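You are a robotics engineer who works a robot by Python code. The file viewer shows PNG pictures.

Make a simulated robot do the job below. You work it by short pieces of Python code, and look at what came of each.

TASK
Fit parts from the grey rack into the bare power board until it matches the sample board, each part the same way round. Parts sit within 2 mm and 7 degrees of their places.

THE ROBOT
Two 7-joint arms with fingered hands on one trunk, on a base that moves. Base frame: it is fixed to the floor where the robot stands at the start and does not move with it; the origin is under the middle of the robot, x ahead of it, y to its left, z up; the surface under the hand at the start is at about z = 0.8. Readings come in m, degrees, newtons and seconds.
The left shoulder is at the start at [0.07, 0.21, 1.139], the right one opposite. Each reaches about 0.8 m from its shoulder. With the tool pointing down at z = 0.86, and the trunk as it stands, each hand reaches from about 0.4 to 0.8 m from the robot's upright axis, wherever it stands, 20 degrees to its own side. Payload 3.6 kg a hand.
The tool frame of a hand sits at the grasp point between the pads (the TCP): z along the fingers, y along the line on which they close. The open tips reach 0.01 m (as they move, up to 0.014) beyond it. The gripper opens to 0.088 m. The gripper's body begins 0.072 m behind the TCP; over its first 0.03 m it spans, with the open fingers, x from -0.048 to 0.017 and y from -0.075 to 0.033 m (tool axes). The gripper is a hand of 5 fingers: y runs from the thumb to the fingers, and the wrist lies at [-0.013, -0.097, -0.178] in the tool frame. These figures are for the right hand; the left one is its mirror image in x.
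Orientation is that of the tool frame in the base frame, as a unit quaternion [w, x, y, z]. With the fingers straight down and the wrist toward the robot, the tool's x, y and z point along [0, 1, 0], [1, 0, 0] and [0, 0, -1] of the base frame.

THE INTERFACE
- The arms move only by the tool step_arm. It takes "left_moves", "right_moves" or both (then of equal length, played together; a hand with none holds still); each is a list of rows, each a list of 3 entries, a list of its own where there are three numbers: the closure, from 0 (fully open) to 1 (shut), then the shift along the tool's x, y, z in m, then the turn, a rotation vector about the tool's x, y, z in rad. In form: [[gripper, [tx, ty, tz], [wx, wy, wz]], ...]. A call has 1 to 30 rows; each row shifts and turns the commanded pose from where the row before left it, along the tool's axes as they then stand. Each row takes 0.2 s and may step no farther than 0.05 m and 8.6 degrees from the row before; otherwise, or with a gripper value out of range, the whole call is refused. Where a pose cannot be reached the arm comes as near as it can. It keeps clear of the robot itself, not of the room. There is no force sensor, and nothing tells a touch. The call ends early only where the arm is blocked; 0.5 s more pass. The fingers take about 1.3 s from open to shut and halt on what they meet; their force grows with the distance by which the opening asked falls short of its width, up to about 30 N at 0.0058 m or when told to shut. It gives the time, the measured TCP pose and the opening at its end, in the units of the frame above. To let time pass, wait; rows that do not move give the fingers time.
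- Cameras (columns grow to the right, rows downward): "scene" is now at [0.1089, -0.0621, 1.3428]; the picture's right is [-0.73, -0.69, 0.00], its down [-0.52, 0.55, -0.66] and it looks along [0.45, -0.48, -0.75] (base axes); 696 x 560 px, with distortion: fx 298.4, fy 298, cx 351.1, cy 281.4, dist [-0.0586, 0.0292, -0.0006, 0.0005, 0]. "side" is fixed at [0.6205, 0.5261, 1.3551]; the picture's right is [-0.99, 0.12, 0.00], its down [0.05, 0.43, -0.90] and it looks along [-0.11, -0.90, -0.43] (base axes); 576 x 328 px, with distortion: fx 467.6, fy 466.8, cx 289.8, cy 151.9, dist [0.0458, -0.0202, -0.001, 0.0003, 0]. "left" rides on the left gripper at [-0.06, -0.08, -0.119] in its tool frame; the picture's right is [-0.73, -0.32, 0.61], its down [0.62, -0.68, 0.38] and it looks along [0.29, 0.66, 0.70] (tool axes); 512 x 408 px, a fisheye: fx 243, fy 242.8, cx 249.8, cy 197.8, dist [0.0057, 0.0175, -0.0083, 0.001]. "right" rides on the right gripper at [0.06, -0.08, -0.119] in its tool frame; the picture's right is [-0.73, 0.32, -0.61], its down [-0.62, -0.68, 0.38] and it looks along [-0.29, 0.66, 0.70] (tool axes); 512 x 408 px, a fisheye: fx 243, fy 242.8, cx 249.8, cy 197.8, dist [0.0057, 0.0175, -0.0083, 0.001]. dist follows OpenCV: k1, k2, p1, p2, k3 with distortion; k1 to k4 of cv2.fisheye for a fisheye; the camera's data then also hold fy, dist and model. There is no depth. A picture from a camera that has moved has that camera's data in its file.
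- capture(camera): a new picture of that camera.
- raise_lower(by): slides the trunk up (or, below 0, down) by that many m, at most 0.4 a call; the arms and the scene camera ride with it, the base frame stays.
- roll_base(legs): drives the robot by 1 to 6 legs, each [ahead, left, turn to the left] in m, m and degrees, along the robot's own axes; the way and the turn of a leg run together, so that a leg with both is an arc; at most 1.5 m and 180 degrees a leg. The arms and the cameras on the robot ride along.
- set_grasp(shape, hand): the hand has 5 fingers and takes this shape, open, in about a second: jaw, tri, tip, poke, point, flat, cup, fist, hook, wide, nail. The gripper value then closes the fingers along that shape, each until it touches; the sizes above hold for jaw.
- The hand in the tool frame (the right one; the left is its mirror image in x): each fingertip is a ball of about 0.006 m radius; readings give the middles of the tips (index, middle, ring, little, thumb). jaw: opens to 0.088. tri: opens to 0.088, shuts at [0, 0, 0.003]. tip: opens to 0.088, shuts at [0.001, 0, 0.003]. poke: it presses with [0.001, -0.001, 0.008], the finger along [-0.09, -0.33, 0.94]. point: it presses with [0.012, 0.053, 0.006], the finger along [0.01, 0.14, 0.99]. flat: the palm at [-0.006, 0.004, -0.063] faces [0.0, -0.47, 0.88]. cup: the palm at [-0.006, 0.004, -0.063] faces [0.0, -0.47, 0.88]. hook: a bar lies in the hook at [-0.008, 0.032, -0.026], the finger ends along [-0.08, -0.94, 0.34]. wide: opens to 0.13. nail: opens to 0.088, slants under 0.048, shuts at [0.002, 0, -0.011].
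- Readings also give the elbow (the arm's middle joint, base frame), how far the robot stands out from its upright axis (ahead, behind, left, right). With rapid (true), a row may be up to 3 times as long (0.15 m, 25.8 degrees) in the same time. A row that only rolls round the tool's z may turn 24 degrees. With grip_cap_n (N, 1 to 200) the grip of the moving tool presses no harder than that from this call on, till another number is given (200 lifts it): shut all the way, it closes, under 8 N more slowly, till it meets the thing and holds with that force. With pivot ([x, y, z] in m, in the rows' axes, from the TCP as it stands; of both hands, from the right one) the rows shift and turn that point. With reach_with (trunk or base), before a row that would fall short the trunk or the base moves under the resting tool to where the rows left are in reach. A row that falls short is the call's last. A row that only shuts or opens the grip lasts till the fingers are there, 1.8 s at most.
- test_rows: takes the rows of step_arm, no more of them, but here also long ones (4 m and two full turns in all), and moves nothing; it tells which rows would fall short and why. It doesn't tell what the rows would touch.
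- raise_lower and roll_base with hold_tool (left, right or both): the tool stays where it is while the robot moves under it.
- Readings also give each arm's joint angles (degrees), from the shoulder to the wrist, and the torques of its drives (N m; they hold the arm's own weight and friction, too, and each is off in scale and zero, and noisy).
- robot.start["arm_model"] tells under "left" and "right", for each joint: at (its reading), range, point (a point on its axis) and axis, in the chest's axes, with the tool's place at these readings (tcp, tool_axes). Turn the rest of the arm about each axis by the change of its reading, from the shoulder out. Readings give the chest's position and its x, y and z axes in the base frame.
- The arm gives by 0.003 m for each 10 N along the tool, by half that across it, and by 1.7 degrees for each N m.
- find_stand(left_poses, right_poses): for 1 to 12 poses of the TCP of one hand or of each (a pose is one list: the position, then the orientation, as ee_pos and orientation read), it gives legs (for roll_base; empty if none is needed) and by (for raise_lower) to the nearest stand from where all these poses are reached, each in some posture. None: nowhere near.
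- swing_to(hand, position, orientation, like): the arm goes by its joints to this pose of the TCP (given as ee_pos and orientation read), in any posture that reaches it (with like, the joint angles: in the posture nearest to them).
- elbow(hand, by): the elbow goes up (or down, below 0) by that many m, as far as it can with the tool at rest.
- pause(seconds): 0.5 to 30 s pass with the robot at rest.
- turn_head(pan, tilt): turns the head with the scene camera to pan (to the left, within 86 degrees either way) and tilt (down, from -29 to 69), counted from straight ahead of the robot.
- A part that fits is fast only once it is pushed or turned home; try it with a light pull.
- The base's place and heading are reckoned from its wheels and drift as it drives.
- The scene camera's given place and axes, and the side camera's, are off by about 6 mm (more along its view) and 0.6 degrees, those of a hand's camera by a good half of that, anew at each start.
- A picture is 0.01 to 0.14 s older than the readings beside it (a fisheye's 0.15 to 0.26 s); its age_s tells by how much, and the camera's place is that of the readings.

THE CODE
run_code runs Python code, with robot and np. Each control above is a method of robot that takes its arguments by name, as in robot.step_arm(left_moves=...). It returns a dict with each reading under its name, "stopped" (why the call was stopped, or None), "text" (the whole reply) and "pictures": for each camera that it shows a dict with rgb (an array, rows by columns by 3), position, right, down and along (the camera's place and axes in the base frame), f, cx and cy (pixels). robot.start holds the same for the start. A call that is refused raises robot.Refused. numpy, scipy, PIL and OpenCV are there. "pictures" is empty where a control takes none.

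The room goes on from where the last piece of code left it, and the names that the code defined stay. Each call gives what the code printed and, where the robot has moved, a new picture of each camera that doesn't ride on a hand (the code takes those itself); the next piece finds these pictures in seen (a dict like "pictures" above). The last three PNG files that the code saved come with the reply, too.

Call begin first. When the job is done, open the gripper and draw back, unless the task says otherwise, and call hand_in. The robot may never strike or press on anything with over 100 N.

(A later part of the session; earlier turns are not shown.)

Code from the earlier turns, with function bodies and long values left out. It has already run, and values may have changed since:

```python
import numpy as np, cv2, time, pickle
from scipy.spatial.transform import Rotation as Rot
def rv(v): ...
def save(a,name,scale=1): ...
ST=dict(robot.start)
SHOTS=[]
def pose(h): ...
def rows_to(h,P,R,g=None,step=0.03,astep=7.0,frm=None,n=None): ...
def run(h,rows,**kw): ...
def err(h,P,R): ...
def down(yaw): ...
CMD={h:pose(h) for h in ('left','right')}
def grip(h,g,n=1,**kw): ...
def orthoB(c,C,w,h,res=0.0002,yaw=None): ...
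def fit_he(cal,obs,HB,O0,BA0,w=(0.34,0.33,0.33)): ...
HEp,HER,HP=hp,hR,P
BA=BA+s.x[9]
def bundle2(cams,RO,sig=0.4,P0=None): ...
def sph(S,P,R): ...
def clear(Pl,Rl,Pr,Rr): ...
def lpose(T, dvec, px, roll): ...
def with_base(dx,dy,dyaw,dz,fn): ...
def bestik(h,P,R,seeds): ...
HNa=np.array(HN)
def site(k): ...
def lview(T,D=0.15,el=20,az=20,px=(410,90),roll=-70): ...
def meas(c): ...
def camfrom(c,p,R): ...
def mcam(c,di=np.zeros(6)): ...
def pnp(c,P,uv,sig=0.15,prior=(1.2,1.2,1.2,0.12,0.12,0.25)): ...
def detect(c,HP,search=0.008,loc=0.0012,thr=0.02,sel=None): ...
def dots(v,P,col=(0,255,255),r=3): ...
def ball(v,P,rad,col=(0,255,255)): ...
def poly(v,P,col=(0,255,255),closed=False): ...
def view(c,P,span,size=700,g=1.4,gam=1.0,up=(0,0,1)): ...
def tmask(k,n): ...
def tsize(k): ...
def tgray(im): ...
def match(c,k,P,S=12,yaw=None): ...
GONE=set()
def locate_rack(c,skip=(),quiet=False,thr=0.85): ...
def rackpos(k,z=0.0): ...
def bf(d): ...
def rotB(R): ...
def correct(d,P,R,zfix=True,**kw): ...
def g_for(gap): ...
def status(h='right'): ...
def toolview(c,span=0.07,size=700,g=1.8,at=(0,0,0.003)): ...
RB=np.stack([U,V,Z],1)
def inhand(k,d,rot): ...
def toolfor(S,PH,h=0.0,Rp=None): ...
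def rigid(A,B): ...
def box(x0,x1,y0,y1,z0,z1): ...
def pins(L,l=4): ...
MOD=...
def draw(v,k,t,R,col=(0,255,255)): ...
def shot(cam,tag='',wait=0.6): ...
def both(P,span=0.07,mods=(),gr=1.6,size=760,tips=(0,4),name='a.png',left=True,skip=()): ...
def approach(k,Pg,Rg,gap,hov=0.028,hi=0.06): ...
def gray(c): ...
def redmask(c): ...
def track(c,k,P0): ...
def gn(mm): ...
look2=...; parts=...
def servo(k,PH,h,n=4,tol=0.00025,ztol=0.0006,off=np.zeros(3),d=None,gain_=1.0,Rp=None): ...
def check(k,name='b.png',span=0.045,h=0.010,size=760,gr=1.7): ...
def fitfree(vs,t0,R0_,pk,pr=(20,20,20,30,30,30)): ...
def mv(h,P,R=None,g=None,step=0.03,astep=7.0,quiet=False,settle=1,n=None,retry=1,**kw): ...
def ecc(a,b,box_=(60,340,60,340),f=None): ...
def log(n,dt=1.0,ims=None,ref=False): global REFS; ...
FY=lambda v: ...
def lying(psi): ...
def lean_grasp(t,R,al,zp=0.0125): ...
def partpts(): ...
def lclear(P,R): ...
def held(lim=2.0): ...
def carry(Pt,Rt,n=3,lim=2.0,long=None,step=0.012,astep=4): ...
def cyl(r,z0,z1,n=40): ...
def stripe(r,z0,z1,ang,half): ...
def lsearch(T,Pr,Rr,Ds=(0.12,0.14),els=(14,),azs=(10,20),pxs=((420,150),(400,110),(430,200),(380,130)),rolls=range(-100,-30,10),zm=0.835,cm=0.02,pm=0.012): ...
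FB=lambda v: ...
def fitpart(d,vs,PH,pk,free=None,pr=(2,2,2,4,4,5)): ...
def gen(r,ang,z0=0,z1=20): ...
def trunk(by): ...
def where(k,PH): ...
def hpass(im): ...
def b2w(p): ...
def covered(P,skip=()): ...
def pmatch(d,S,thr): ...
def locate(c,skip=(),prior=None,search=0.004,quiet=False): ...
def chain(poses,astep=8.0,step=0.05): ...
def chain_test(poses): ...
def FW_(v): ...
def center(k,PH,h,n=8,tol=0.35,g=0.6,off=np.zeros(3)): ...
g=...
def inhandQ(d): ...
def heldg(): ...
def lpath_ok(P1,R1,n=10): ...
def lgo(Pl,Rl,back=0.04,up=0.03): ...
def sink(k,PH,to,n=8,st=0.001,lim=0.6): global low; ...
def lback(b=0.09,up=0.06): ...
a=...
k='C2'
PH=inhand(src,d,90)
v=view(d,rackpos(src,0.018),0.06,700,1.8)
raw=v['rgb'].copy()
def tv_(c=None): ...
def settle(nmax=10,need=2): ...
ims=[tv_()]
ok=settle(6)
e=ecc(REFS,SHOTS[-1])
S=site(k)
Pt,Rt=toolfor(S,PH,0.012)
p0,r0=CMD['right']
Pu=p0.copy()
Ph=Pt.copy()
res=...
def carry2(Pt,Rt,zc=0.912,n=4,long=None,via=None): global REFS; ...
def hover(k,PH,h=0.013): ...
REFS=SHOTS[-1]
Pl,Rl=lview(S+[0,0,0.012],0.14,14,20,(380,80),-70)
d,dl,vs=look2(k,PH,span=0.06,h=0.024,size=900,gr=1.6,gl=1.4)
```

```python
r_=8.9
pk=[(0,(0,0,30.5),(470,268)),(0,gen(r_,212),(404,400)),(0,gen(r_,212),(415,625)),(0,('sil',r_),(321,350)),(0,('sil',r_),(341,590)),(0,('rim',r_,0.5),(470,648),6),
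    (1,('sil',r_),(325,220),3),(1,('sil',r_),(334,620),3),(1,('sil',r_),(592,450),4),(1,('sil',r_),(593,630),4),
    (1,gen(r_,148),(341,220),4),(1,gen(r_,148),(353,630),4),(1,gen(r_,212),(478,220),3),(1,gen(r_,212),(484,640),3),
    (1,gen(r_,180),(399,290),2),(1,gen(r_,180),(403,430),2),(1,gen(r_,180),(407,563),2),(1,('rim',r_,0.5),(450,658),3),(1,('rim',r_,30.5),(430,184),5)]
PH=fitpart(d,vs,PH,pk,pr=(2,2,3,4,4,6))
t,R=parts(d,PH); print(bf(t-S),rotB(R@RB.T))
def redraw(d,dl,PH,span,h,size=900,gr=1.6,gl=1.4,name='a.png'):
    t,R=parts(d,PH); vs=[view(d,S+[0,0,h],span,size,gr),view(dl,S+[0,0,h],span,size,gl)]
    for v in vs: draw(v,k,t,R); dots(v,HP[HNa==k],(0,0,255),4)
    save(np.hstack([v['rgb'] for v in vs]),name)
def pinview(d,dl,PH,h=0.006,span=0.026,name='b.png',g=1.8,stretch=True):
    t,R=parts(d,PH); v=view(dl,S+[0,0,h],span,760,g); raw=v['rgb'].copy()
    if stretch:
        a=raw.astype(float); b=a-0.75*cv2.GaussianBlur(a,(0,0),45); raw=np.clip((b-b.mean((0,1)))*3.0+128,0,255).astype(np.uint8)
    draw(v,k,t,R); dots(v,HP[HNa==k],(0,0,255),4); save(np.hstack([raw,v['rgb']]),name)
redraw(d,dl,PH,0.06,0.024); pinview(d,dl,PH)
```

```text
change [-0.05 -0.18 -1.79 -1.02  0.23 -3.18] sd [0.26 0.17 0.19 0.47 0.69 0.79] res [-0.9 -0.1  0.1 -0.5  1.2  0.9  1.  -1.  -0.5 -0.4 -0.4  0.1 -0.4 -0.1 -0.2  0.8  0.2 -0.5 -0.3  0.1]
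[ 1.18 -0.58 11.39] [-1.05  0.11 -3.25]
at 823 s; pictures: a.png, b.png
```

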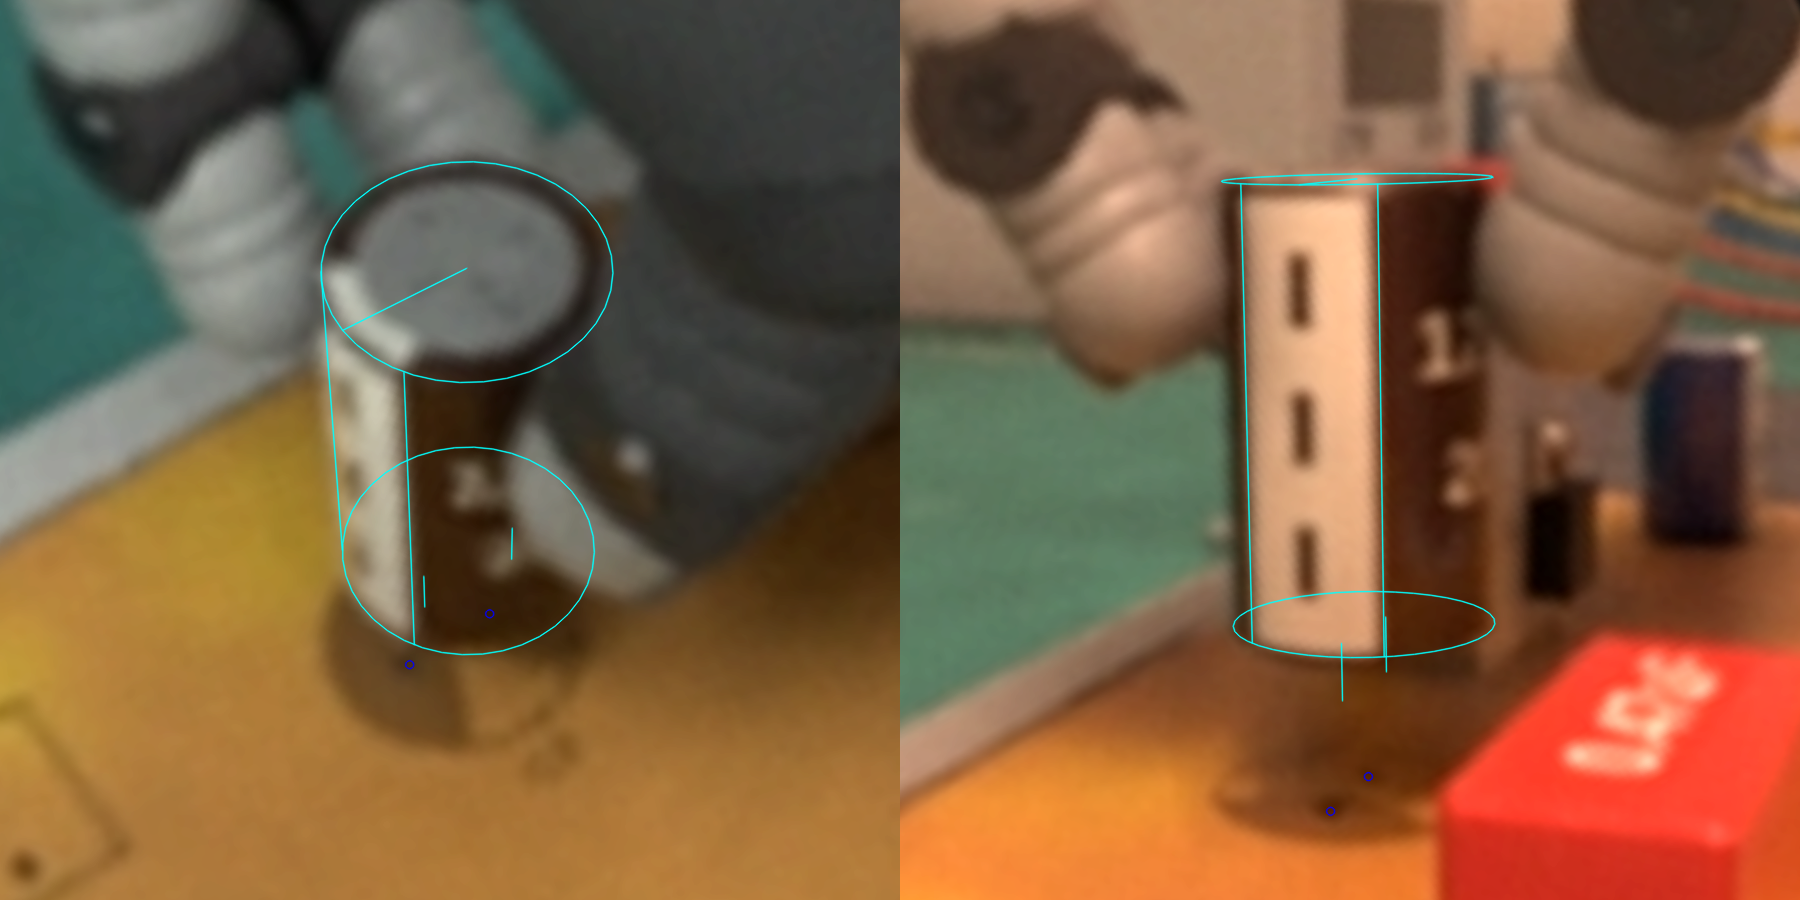

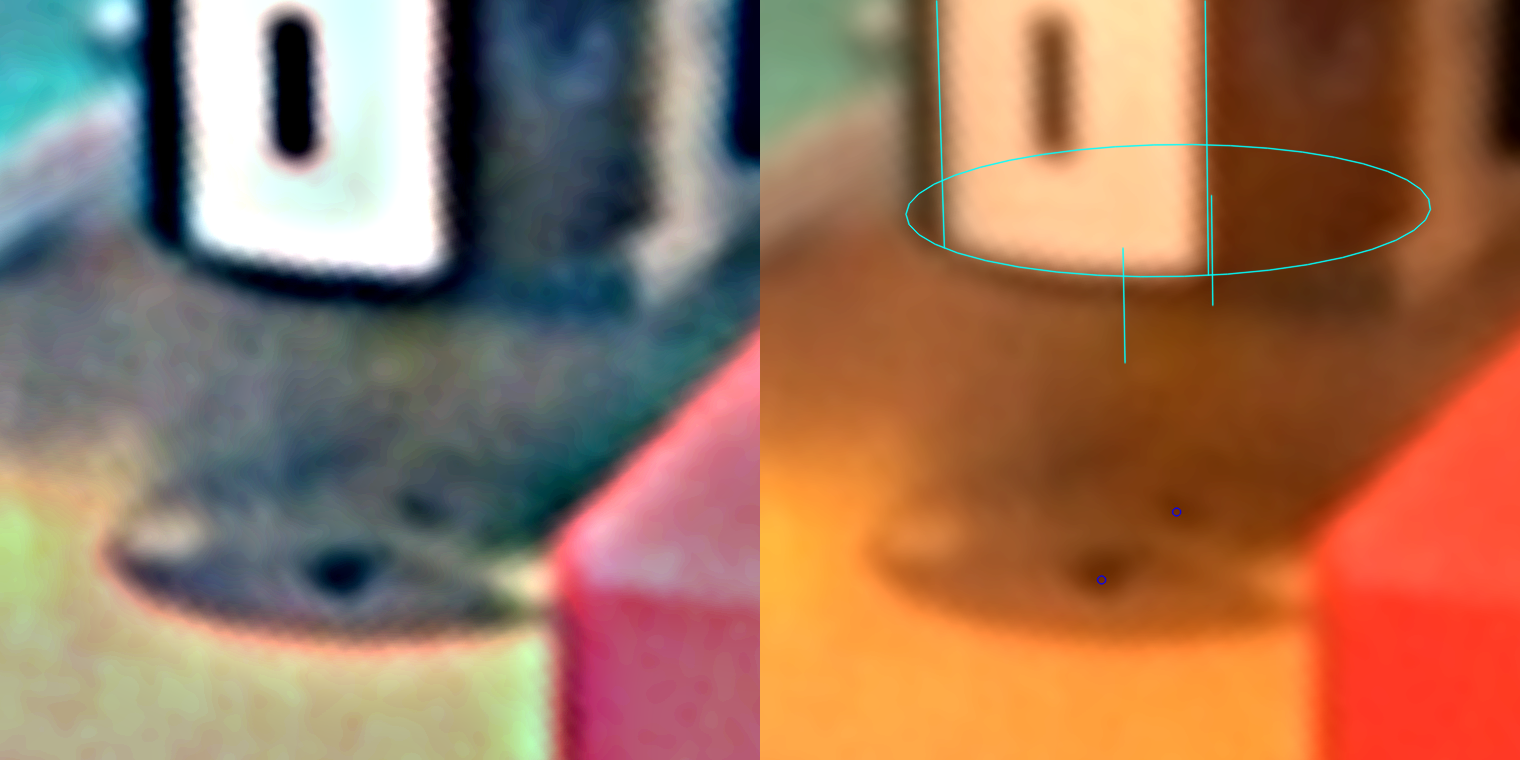

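```python
d=servo(k,PH,0.009,n=2,tol=0.0005,d=d)
d,ok=center(k,PH,0.0064,n=6,tol=0.35,g=0.8)
d,dl,vs=look2(k,PH,span=0.052,h=0.019,size=900,gr=1.6,gl=1.4)
pinview(d,dl,PH)
```

```text
off [ 1.18 -0.58  2.39] [-1.05  0.11 -3.25] n 39 gap 0.0127
 off [-0.49 -0.25 -0.42] [-0.18  0.16  0.27] n 37 gap 0.0127
 off [0.05 0.24 0.56] [-0.21  0.15  0.27] n 37 gap 0.0127
 at [0.17 0.23 9.42] [-0.23  0.14  0.26] n 37 gap 0.0127
 at [-0.17  0.08  6.55] [-0.21  0.18  0.27] n 38 gap 0.0127
right n 38 med res 0.1 di [ 0.12  0.53 -1.85 -0.08 -0.08  0.27]
left n 18 med res 0.2 di [-0.76  0.39  0.73 -0.03 -0.    0.21]
part at [-0.11  0.1   6.61] rot [-0.17  0.11  0.25] gap 0.0127
at 828 s; pictures: scene, side, a.png, b.png
```

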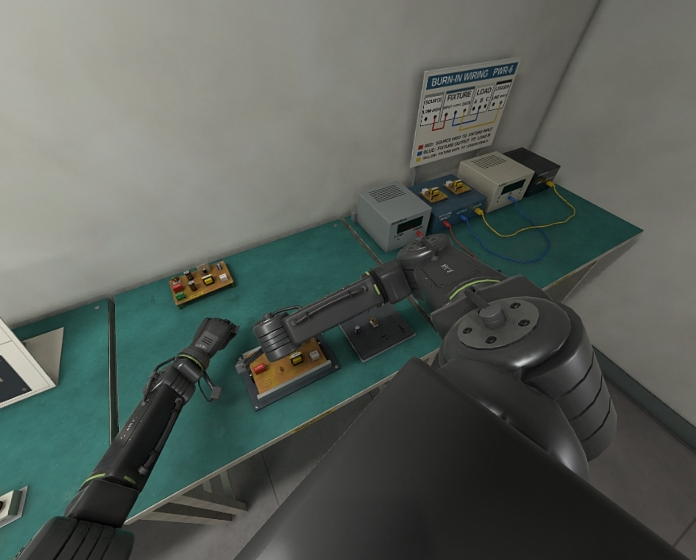

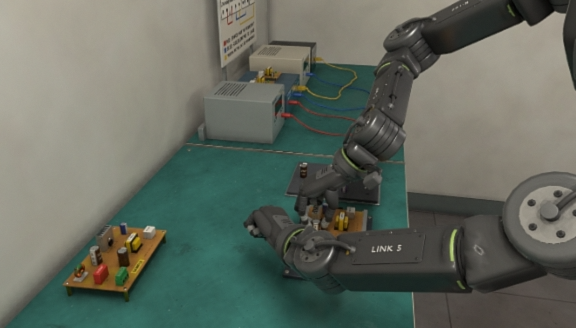

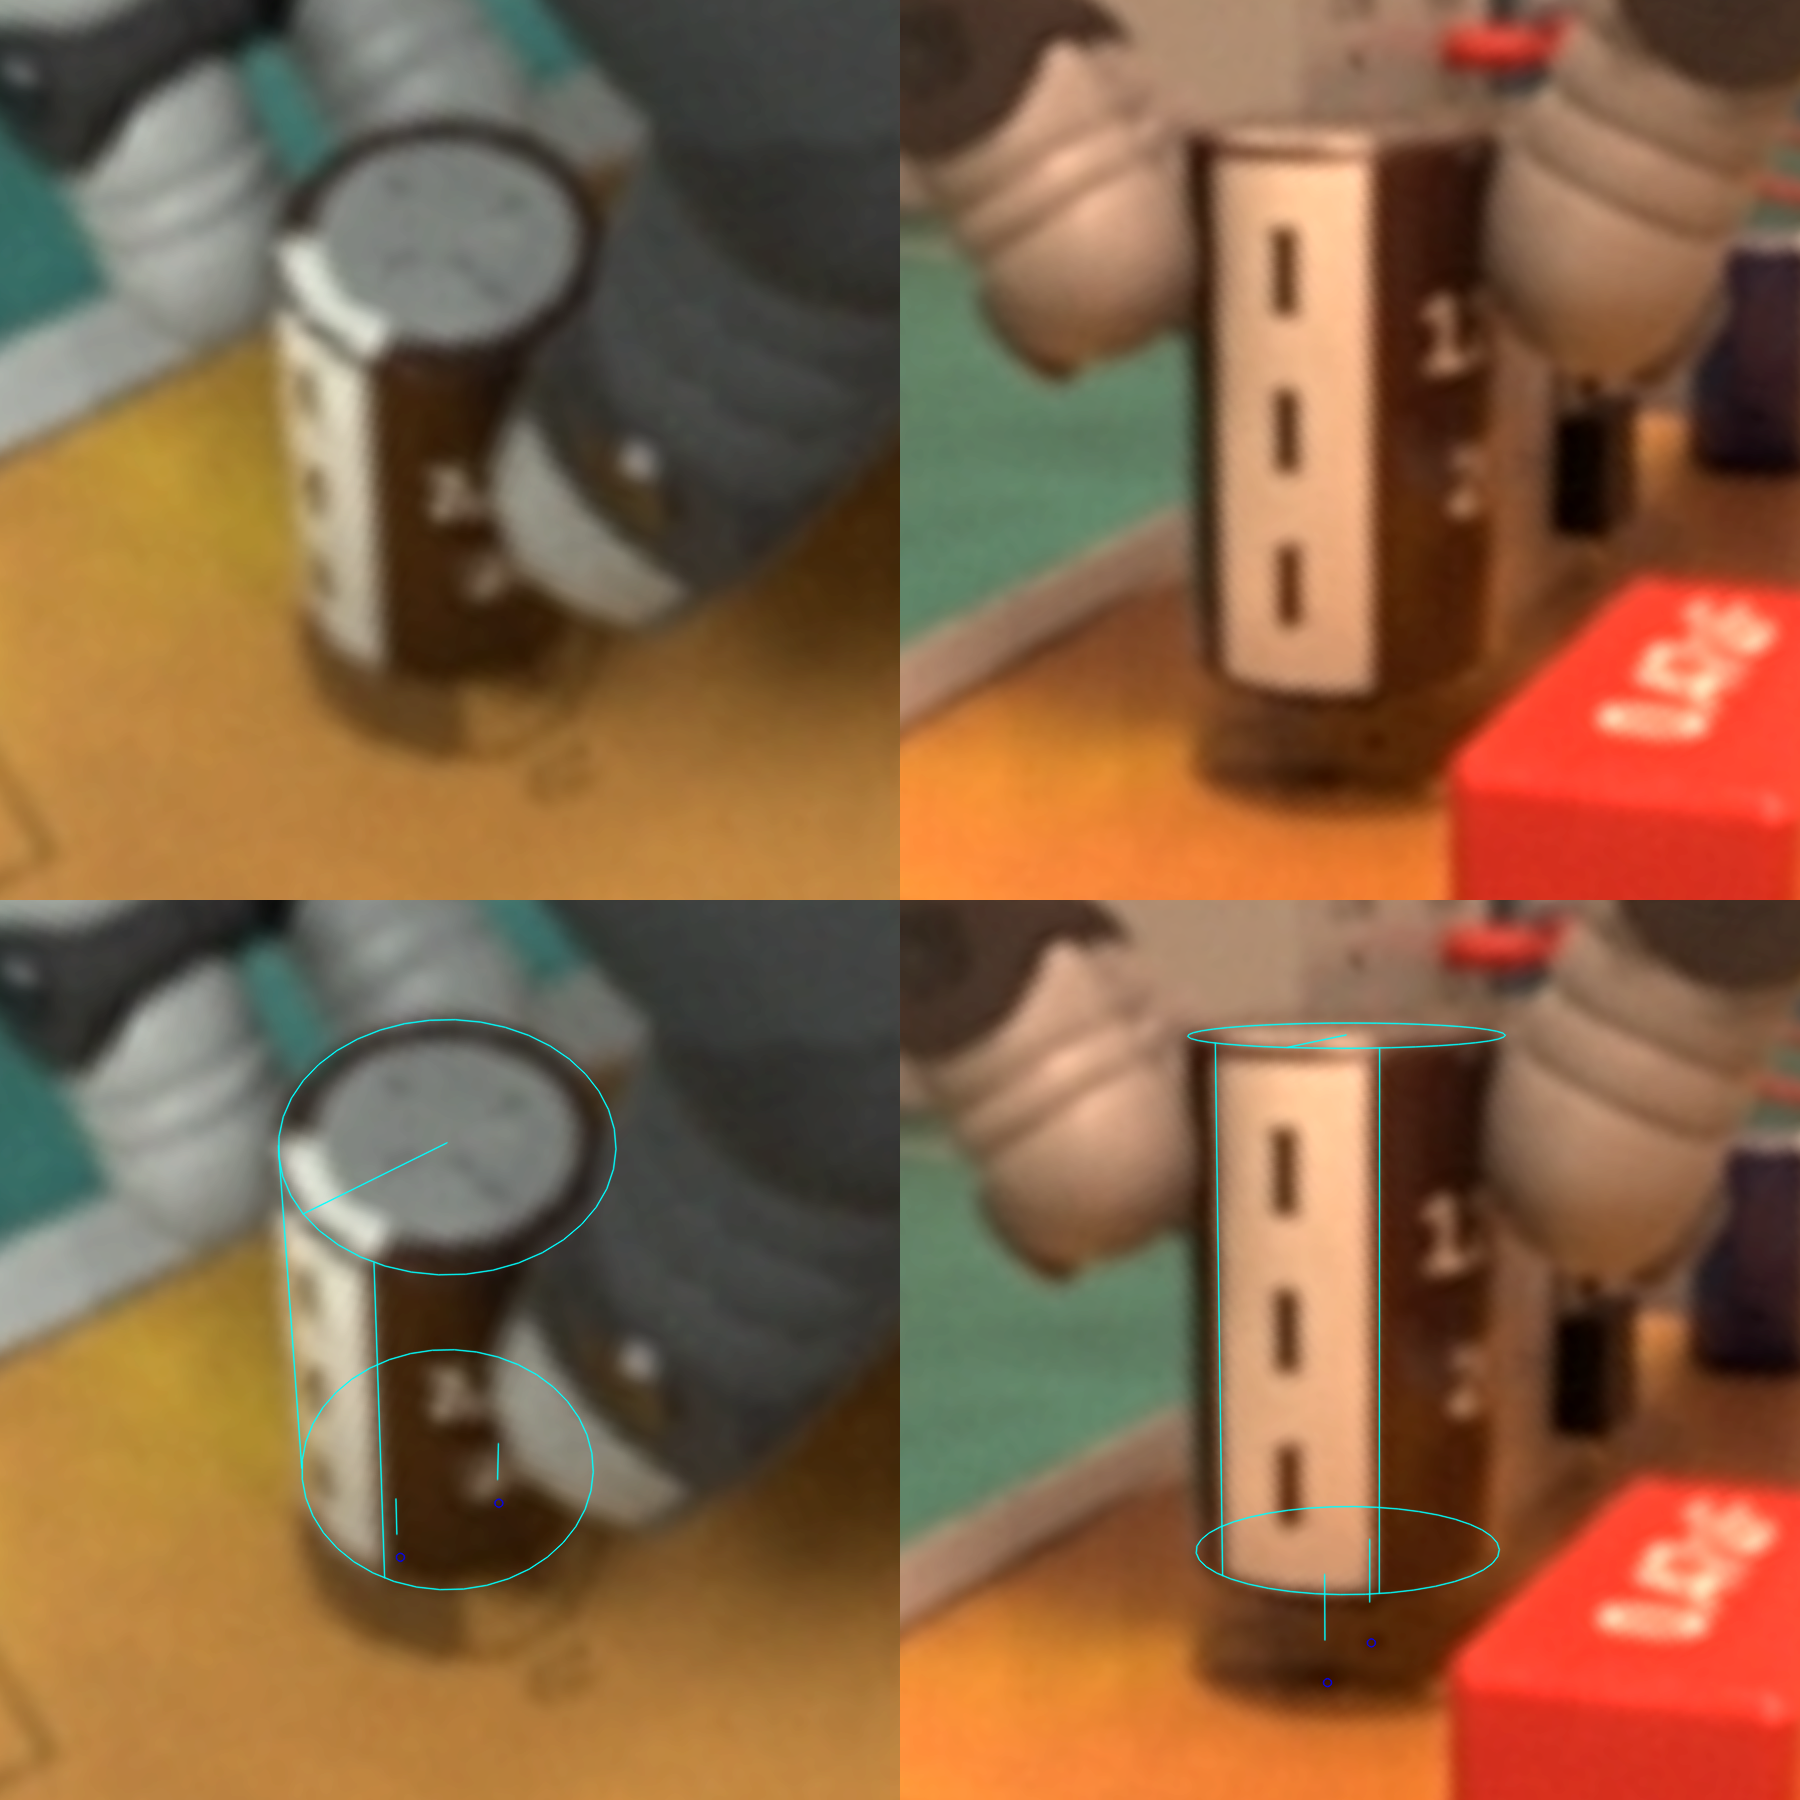

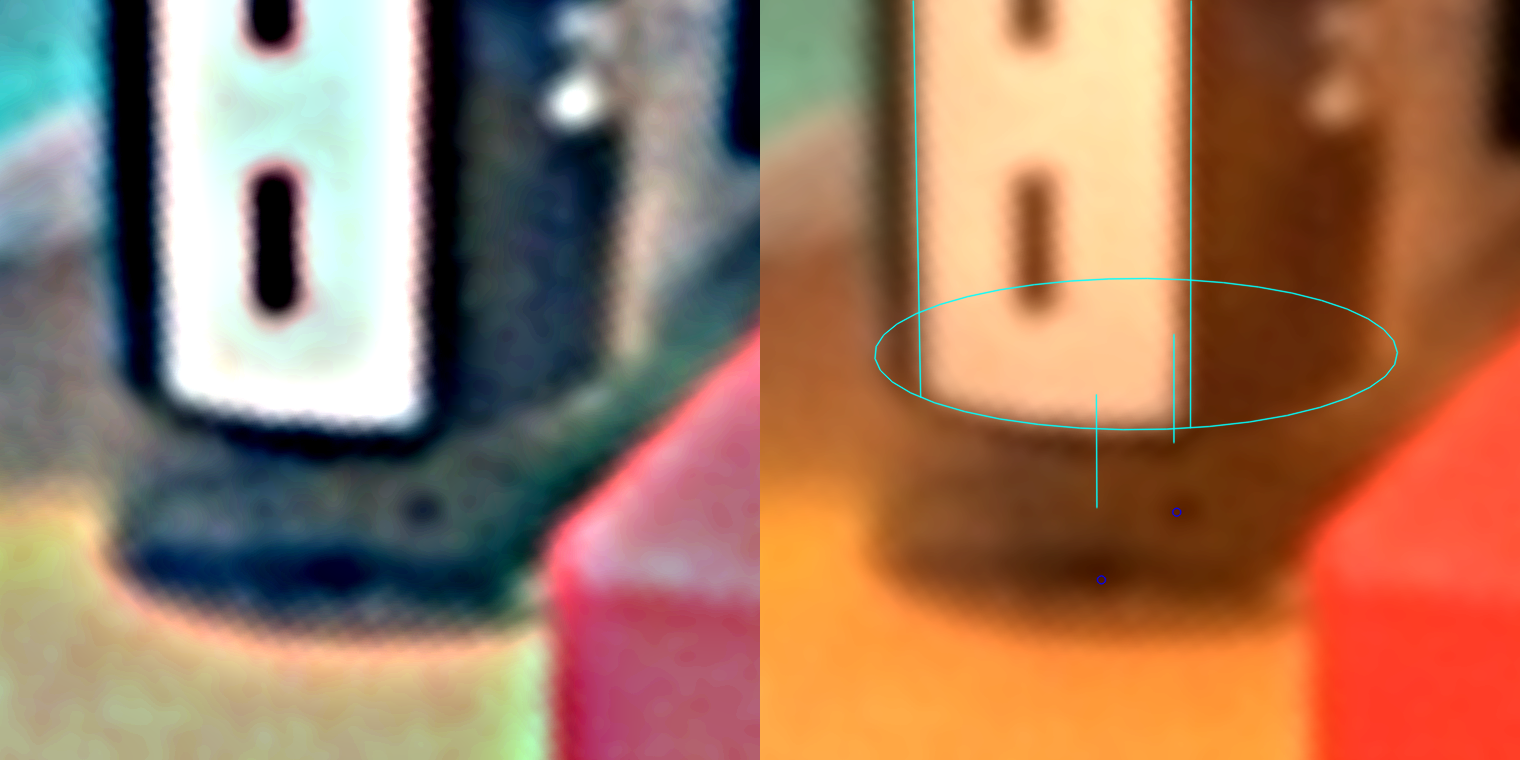

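```python
pk=[(0,(0,0,30.5),(450,242)),(0,gen(r_,212),(372,400)),(0,gen(r_,212),(385,650)),(0,('sil',r_),(278,340)),(0,('sil',r_),(301,600)),(0,('rim',r_,0.5),(450,686),6),
    (1,('sil',r_),(288,200),3),(1,('sil',r_),(293,640),3),(1,('sil',r_),(596,420),4),(1,('sil',r_),(593,620),4),
    (1,gen(r_,148),(314,200),4),(1,gen(r_,148),(324,650),4),(1,gen(r_,212),(475,200),3),(1,gen(r_,212),(478,670),3),
    (1,gen(r_,180),(385,270),2),(1,gen(r_,180),(387,430),2),(1,gen(r_,180),(389,588),2),(1,('rim',r_,0.5),(440,696),3)]
PH=fitpart(d,vs,PH,pk,pr=(0.4,0.3,0.3,0.6,0.7,1.0))
d,ok=center(k,PH,0.0052,n=8,tol=0.25,g=0.7)
REFS=d; low=0
if ok:
    d,e=sink(k,PH,2.8,n=4)
    d,dl,vs=look2(k,PH,span=0.052,h=0.017,size=760,gr=1.6,gl=1.4)
```

```text
change [ 0.01  0.12 -0.09 -0.08 -0.03  0.26] sd [0.17 0.11 0.15 0.29 0.41 0.55] res [-1.3 -0.1  0.5 -0.5  1.1  0.4  0.4 -0.7  0.2 -0.8 -1.1 -0.2 -0.9  0.7 -0.1  0.2 -0.1 -0.4 -0.2]
 at [-0.12  0.21  6.51] [-0.3   0.14  0.53] n 38 gap 0.0127
 at [-0.06  0.55  5.53] [-0.39  0.11  0.51] n 37 gap 0.0127
 at [-0.53 -0.01  5.73] [-0.24  0.12  0.53] n 38 gap 0.0127
 at [ 0.48 -0.13  4.8 ] [-0.25  0.1   0.52] n 37 gap 0.0127
 at [-0.91 -0.18  4.96] [-0.33  0.18  0.53] n 38 gap 0.0127
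 at [ 0.87 -0.32  5.14] [-0.31  0.08  0.5 ] n 39 gap 0.0127
 at [-0.01  0.52  5.35] [-0.28  0.12  0.52] n 37 gap 0.0127
 at [0.08 0.51 5.31] [-0.29  0.1   0.51] n 37 gap 0.0127
at 836 s; pictures: scene, side
```

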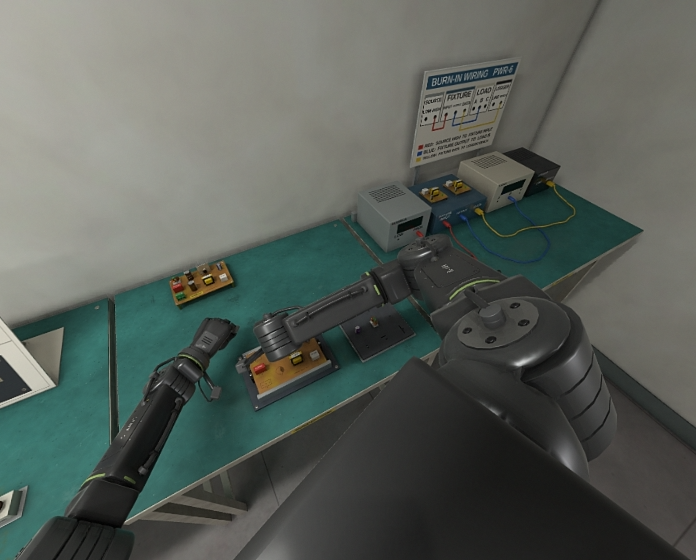

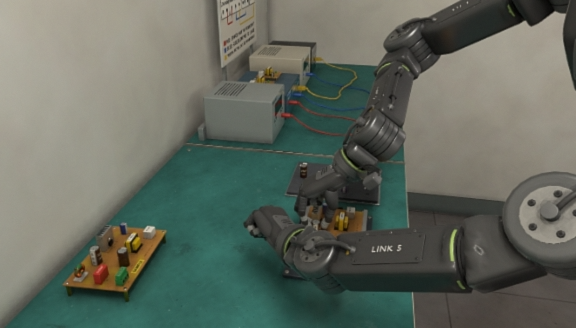

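```python
d,ok=center(k,PH,0.0052,n=8,tol=0.35,g=0.35)
REFS=d; low=0
if ok:
    d,e=sink(k,PH,2.8,n=4)
    d,dl,vs=look2(k,PH,span=0.052,h=0.017,size=760,gr=1.6,gl=1.4)
```

```text
at [0.06 0.52 5.27] [-0.3   0.14  0.52] n 38 gap 0.0127
 at [-0.4  -0.05  5.45] [-0.24  0.11  0.52] n 38 gap 0.0127
 at [-0.37 -0.    5.45] [-0.26  0.12  0.52] n 38 gap 0.0127
 at [-0.37 -0.01  5.43] [-0.26  0.14  0.53] n 38 gap 0.0127
!! off aim [-1.6  5.8 -3.4] [-0.   0.5  0.5] [47.0, 46.3, -84.6, 108.1, 14.0, -72.4, 91.2] []
 at [4.84 2.75 7.99] [0.25 0.36 0.04] n 39 gap 0.0127
 at [3.02 1.93 7.55] [0.24 0.38 0.03] n 39 gap 0.0127
 at [1.78 1.89 6.61] [0.24 0.39 0.03] n 38 gap 0.0127
 at [1.29 1.29 5.69] [0.25 0.36 0.05] n 38 gap 0.0127
at 846 s; pictures: scene, side
```

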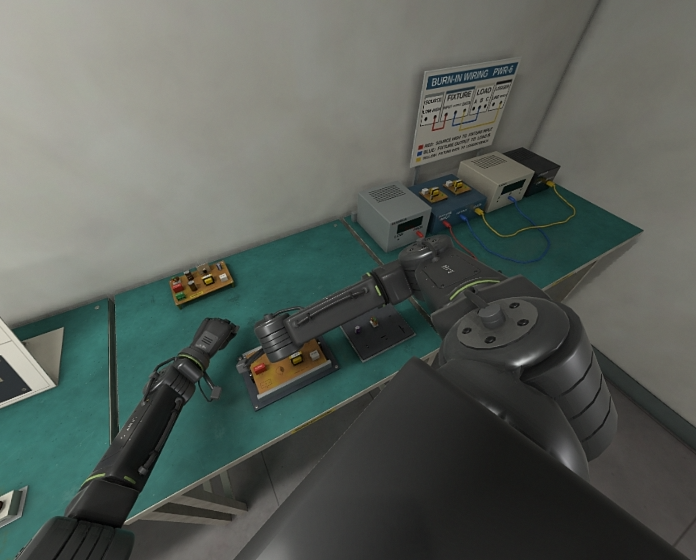

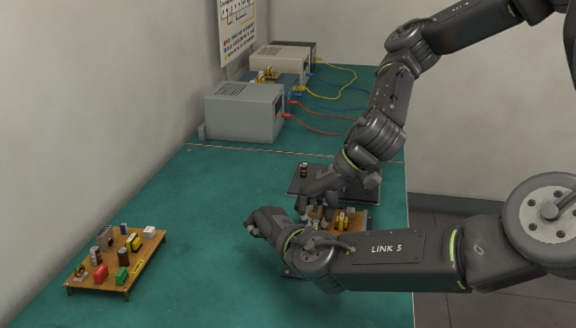

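```python
def mv(h,P,R=None,g=None,step=0.03,astep=7.0,quiet=False,settle=1,n=None,retry=1,**kw):
    P=np.asarray(P,float); R=CMD[h][1] if R is None else R
    e0=err(h,*CMD[h])
    rows=rows_to(h,P,R,g,step,astep,frm=CMD[h],n=n)
    rows+= [[rows[-1][0],[0,0,0],[0,0,0]]]*settle
    r=run(h,rows,**kw)
    CMD[h]=(P.copy(),R.copy())
    e=err(h,P,R); L=[l for l in r['text'].split('\n') if 'short' in l or 'block' in l]
    if r.get('stopped') or L or np.abs(e[0]-e0[0]).max()>7 or np.abs(e[1]).max()>2.0:
        print('!! off aim',e[0].round(1),e[1].round(1),ST[h+'_joint angles'],L,r.get('stopped')); CMD[h]=pose(h)
        raise RuntimeError('move failed')
    if not quiet: print(h,'cmd',P,'read-cmd mm',e[0].round(1),'deg',e[1].round(2),'gap',ST[h+'_finger_gap'],'q',np.round(ST[h+'_joint angles']).astype(int))
    return r
print(err('right',*CMD['right']))
d,ok=center(k,PH,0.0052,n=2,tol=0.35,g=0.9)
if not ok: d,ok=center(k,PH,0.0052,n=8,tol=0.35,g=0.5)
REFS=d; low=0
if ok:
    d,e=sink(k,PH,2.8,n=4)
    d,dl,vs=look2(k,PH,span=0.052,h=0.017,size=760,gr=1.6,gl=1.4)
```

```text
(array([-0.027, -2.034,  0.61 ]), array([ 0.1109, -0.2907, -0.131 ]))
 at [1.32 1.32 5.72] [0.23 0.38 0.03] n 38 gap 0.0127
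 at [ 0.38 -0.15  5.77] [0.21 0.41 0.04] n 38 gap 0.0127
 at [ 0.42 -0.12  5.82] [0.22 0.4  0.03] n 38 gap 0.0127
 at [ 0.39 -0.12  5.87] [0.24 0.34 0.04] n 38 gap 0.0127
 at [ 0.   -0.7   4.95] [0.24 0.4  0.03] n 38 gap 0.0127
 at [ 0.15 -0.05  5.12] [0.23 0.35 0.01] n 38 gap 0.0127
 part [0.2  0.23 4.17] [0.23 0.34 0.02] n 38 gap 0.0127 slip (array([-0., -0.]), 0.1)
 part [0.27 0.58 3.46] [0.23 0.38 0.01] n 37 gap 0.0127 slip (array([-0.12, -0.25]), -0.2)
 part [-0.18  0.44  2.41] [0.21 0.42 0.04] n 38 gap 0.0127 slip (array([-0.35, -0.62]), -0.7)
right n 38 med res 0.09 di [ 0.28 -0.98 -0.69  0.03 -0.12  0.12]
left n 15 med res 0.14 di [-0.64  0.53  0.83  0.07  0.05  0.05]
part at [-0.16  0.47  2.4 ] rot [0.22 0.42 0.04] gap 0.0127
at 856 s; pictures: scene, side, a.png
```

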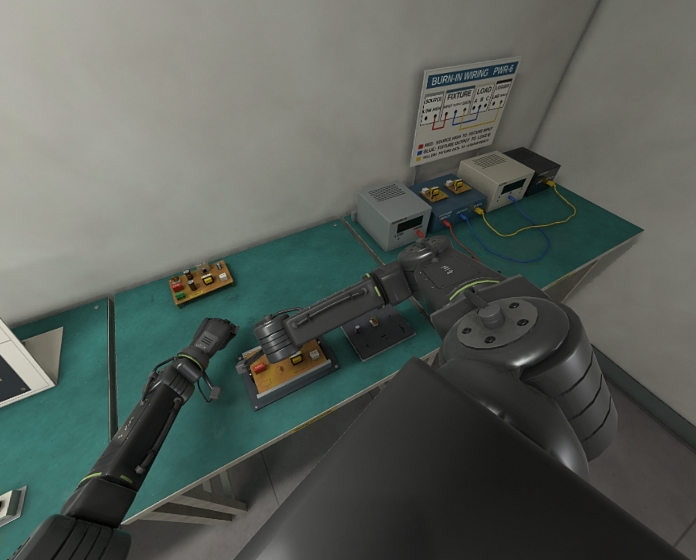

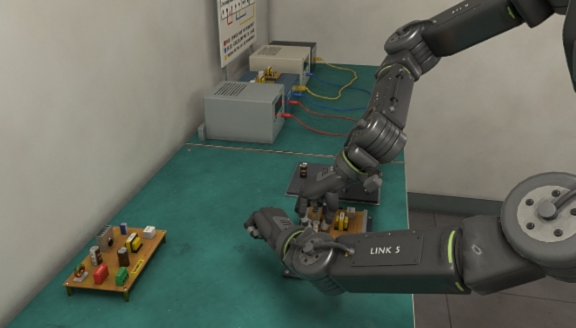

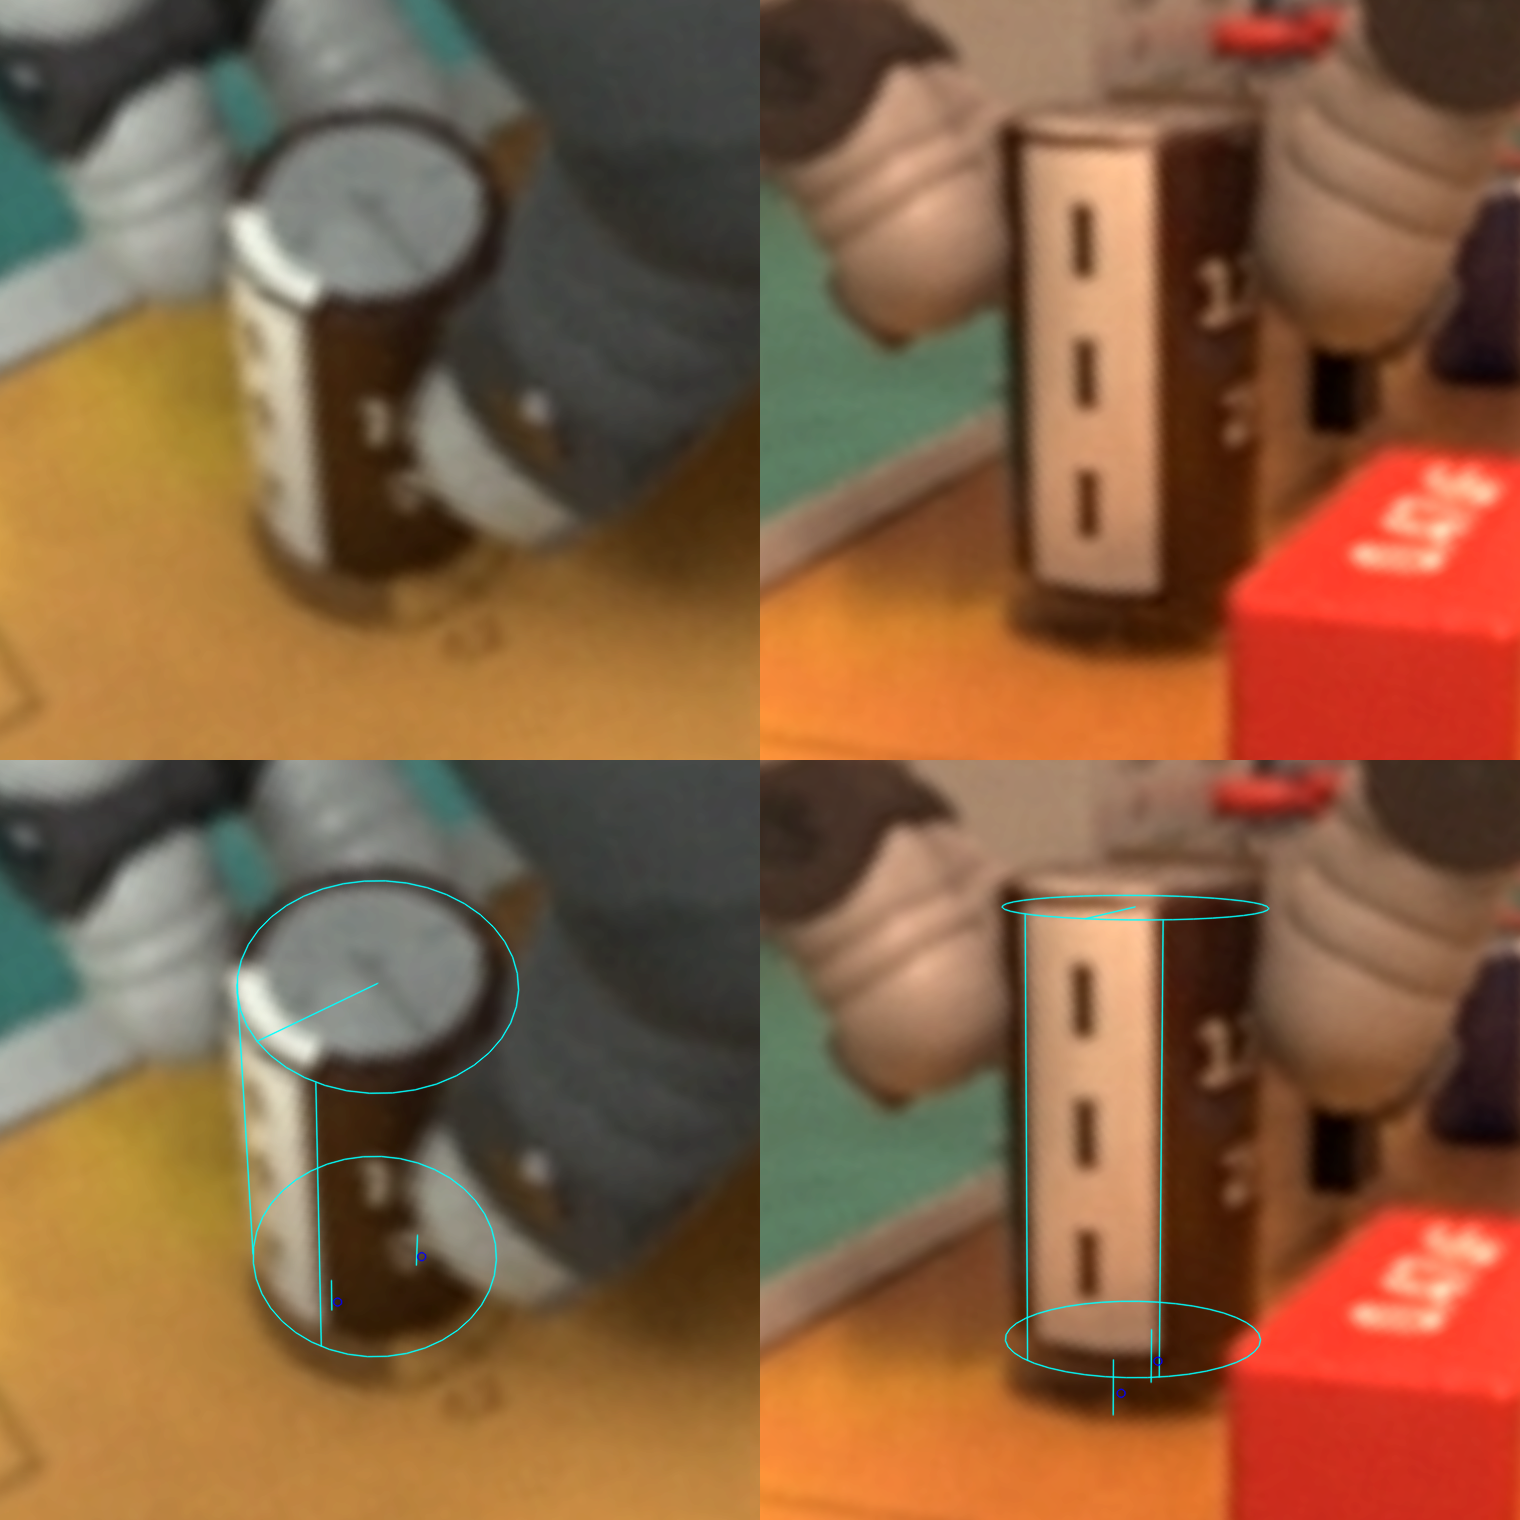

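```python
def avg(cam,n=6,skip=()):
    cs_=[shot(cam,k,wait=0.3 if i else 0.6) for i in range(n)]
    c=dict(cs_[-1]); c['rgb']=np.mean([x['rgb'].astype(float) for x in cs_],0).round().astype(np.uint8)
    return locate(c,skip=skip)
dl=avg('left',6); d=avg('right',4)
t,R=parts(d,PH)
v=view(dl,S+[0,0,0.003],0.022,800,1.0); a=v['rgb'].astype(float).mean(2); lo,hi=np.percentile(a[330:560,200:600],[1,80]); 
g=np.clip((a-lo)/(hi-lo)*200,0,255).astype(np.uint8); v['rgb']=np.dstack([g]*3).copy(); raw=v['rgb'].copy(); dots(v,HP[HNa==k],(0,0,255),4); poly(v,cyl(9.6,0,0)[0]@RB.T+S,(255,255,0))
save(np.hstack([raw,v['rgb']]),'b.png')
vs=[view(d,S+[0,0,0.017],0.048,900,1.6),view(dl,S+[0,0,0.017],0.048,900,1.4)]
save(np.hstack([v['rgb'] for v in vs]),'a.png')
```

```text
Traceback (most recent call last):
  File "code121", line 5, in <module>
    dl=avg('left',6); d=avg('right',4)
  File "code121", line 2, in avg
    cs_=[shot(cam,k,wait=0.3 if i else 0.6) for i in range(n)]
         ~~~~^^^^^^^^^^^^^^^^^^^^^^^^^^^^^^
  File "code32", line 4, in shot
    if wait: upd(robot.pause(seconds=wait))
                 ~~~~~~~~~~~^^^^^^^^^^^^^^
Refused: 0.3 is not a number from 0.5 to 30
at 857 s; pictures: scene, side
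```

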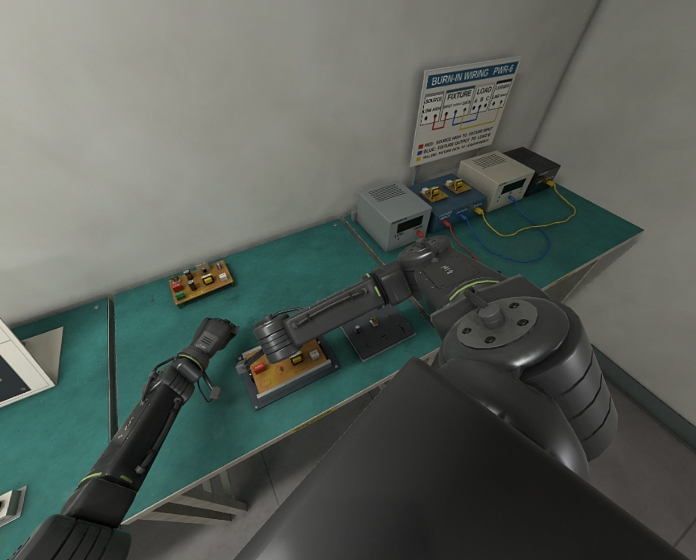

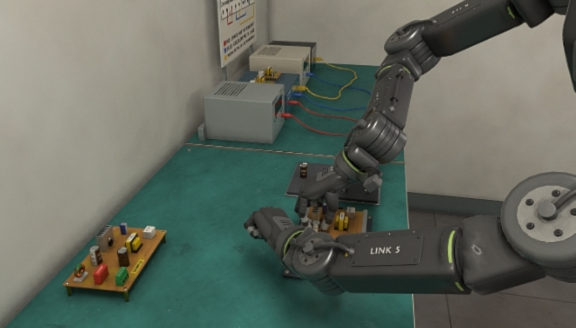

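```python
def avg(cam,n=6,skip=()):
    cs_=[shot(cam,k,wait=0.5) for i in range(n)]
    c=dict(cs_[-1]); c['rgb']=np.mean([x['rgb'].astype(float) for x in cs_],0).round().astype(np.uint8)
    return locate(c,skip=skip)
dl=avg('left',6); d=avg('right',3)
t,R=parts(d,PH)
def darkview(dl,h=0.003,span=0.022,name='b.png'):
    v=view(dl,S+[0,0,h],span,800,1.0); a=v['rgb'].astype(float).mean(2); lo,hi=np.percentile(a[400:520,200:600],[1,80])
    g=np.clip((a-lo)/(hi-lo)*160+20,0,255).astype(np.uint8); v['rgb']=np.dstack([g]*3).copy(); raw=v['rgb'].copy(); dots(v,HP[HNa==k],(0,0,255),4); poly(v,cyl(9.6,0,0)[0]@RB.T+S,(255,255,0))
    save(np.hstack([raw,v['rgb']]),name)
darkview(dl)
vs=[view(d,S+[0,0,0.017],0.048,900,1.6),view(dl,S+[0,0,0.017],0.048,900,1.4)]
save(np.hstack([v['rgb'] for v in vs]),'a.png')
```

```text
left n 15 med res 0.14 di [-0.64  0.5   0.84  0.05  0.05  0.04]
right n 38 med res 0.1 di [ 0.3  -0.98 -0.7   0.03 -0.1   0.12]
at 861 s; pictures: scene, side, b.png, a.png
```

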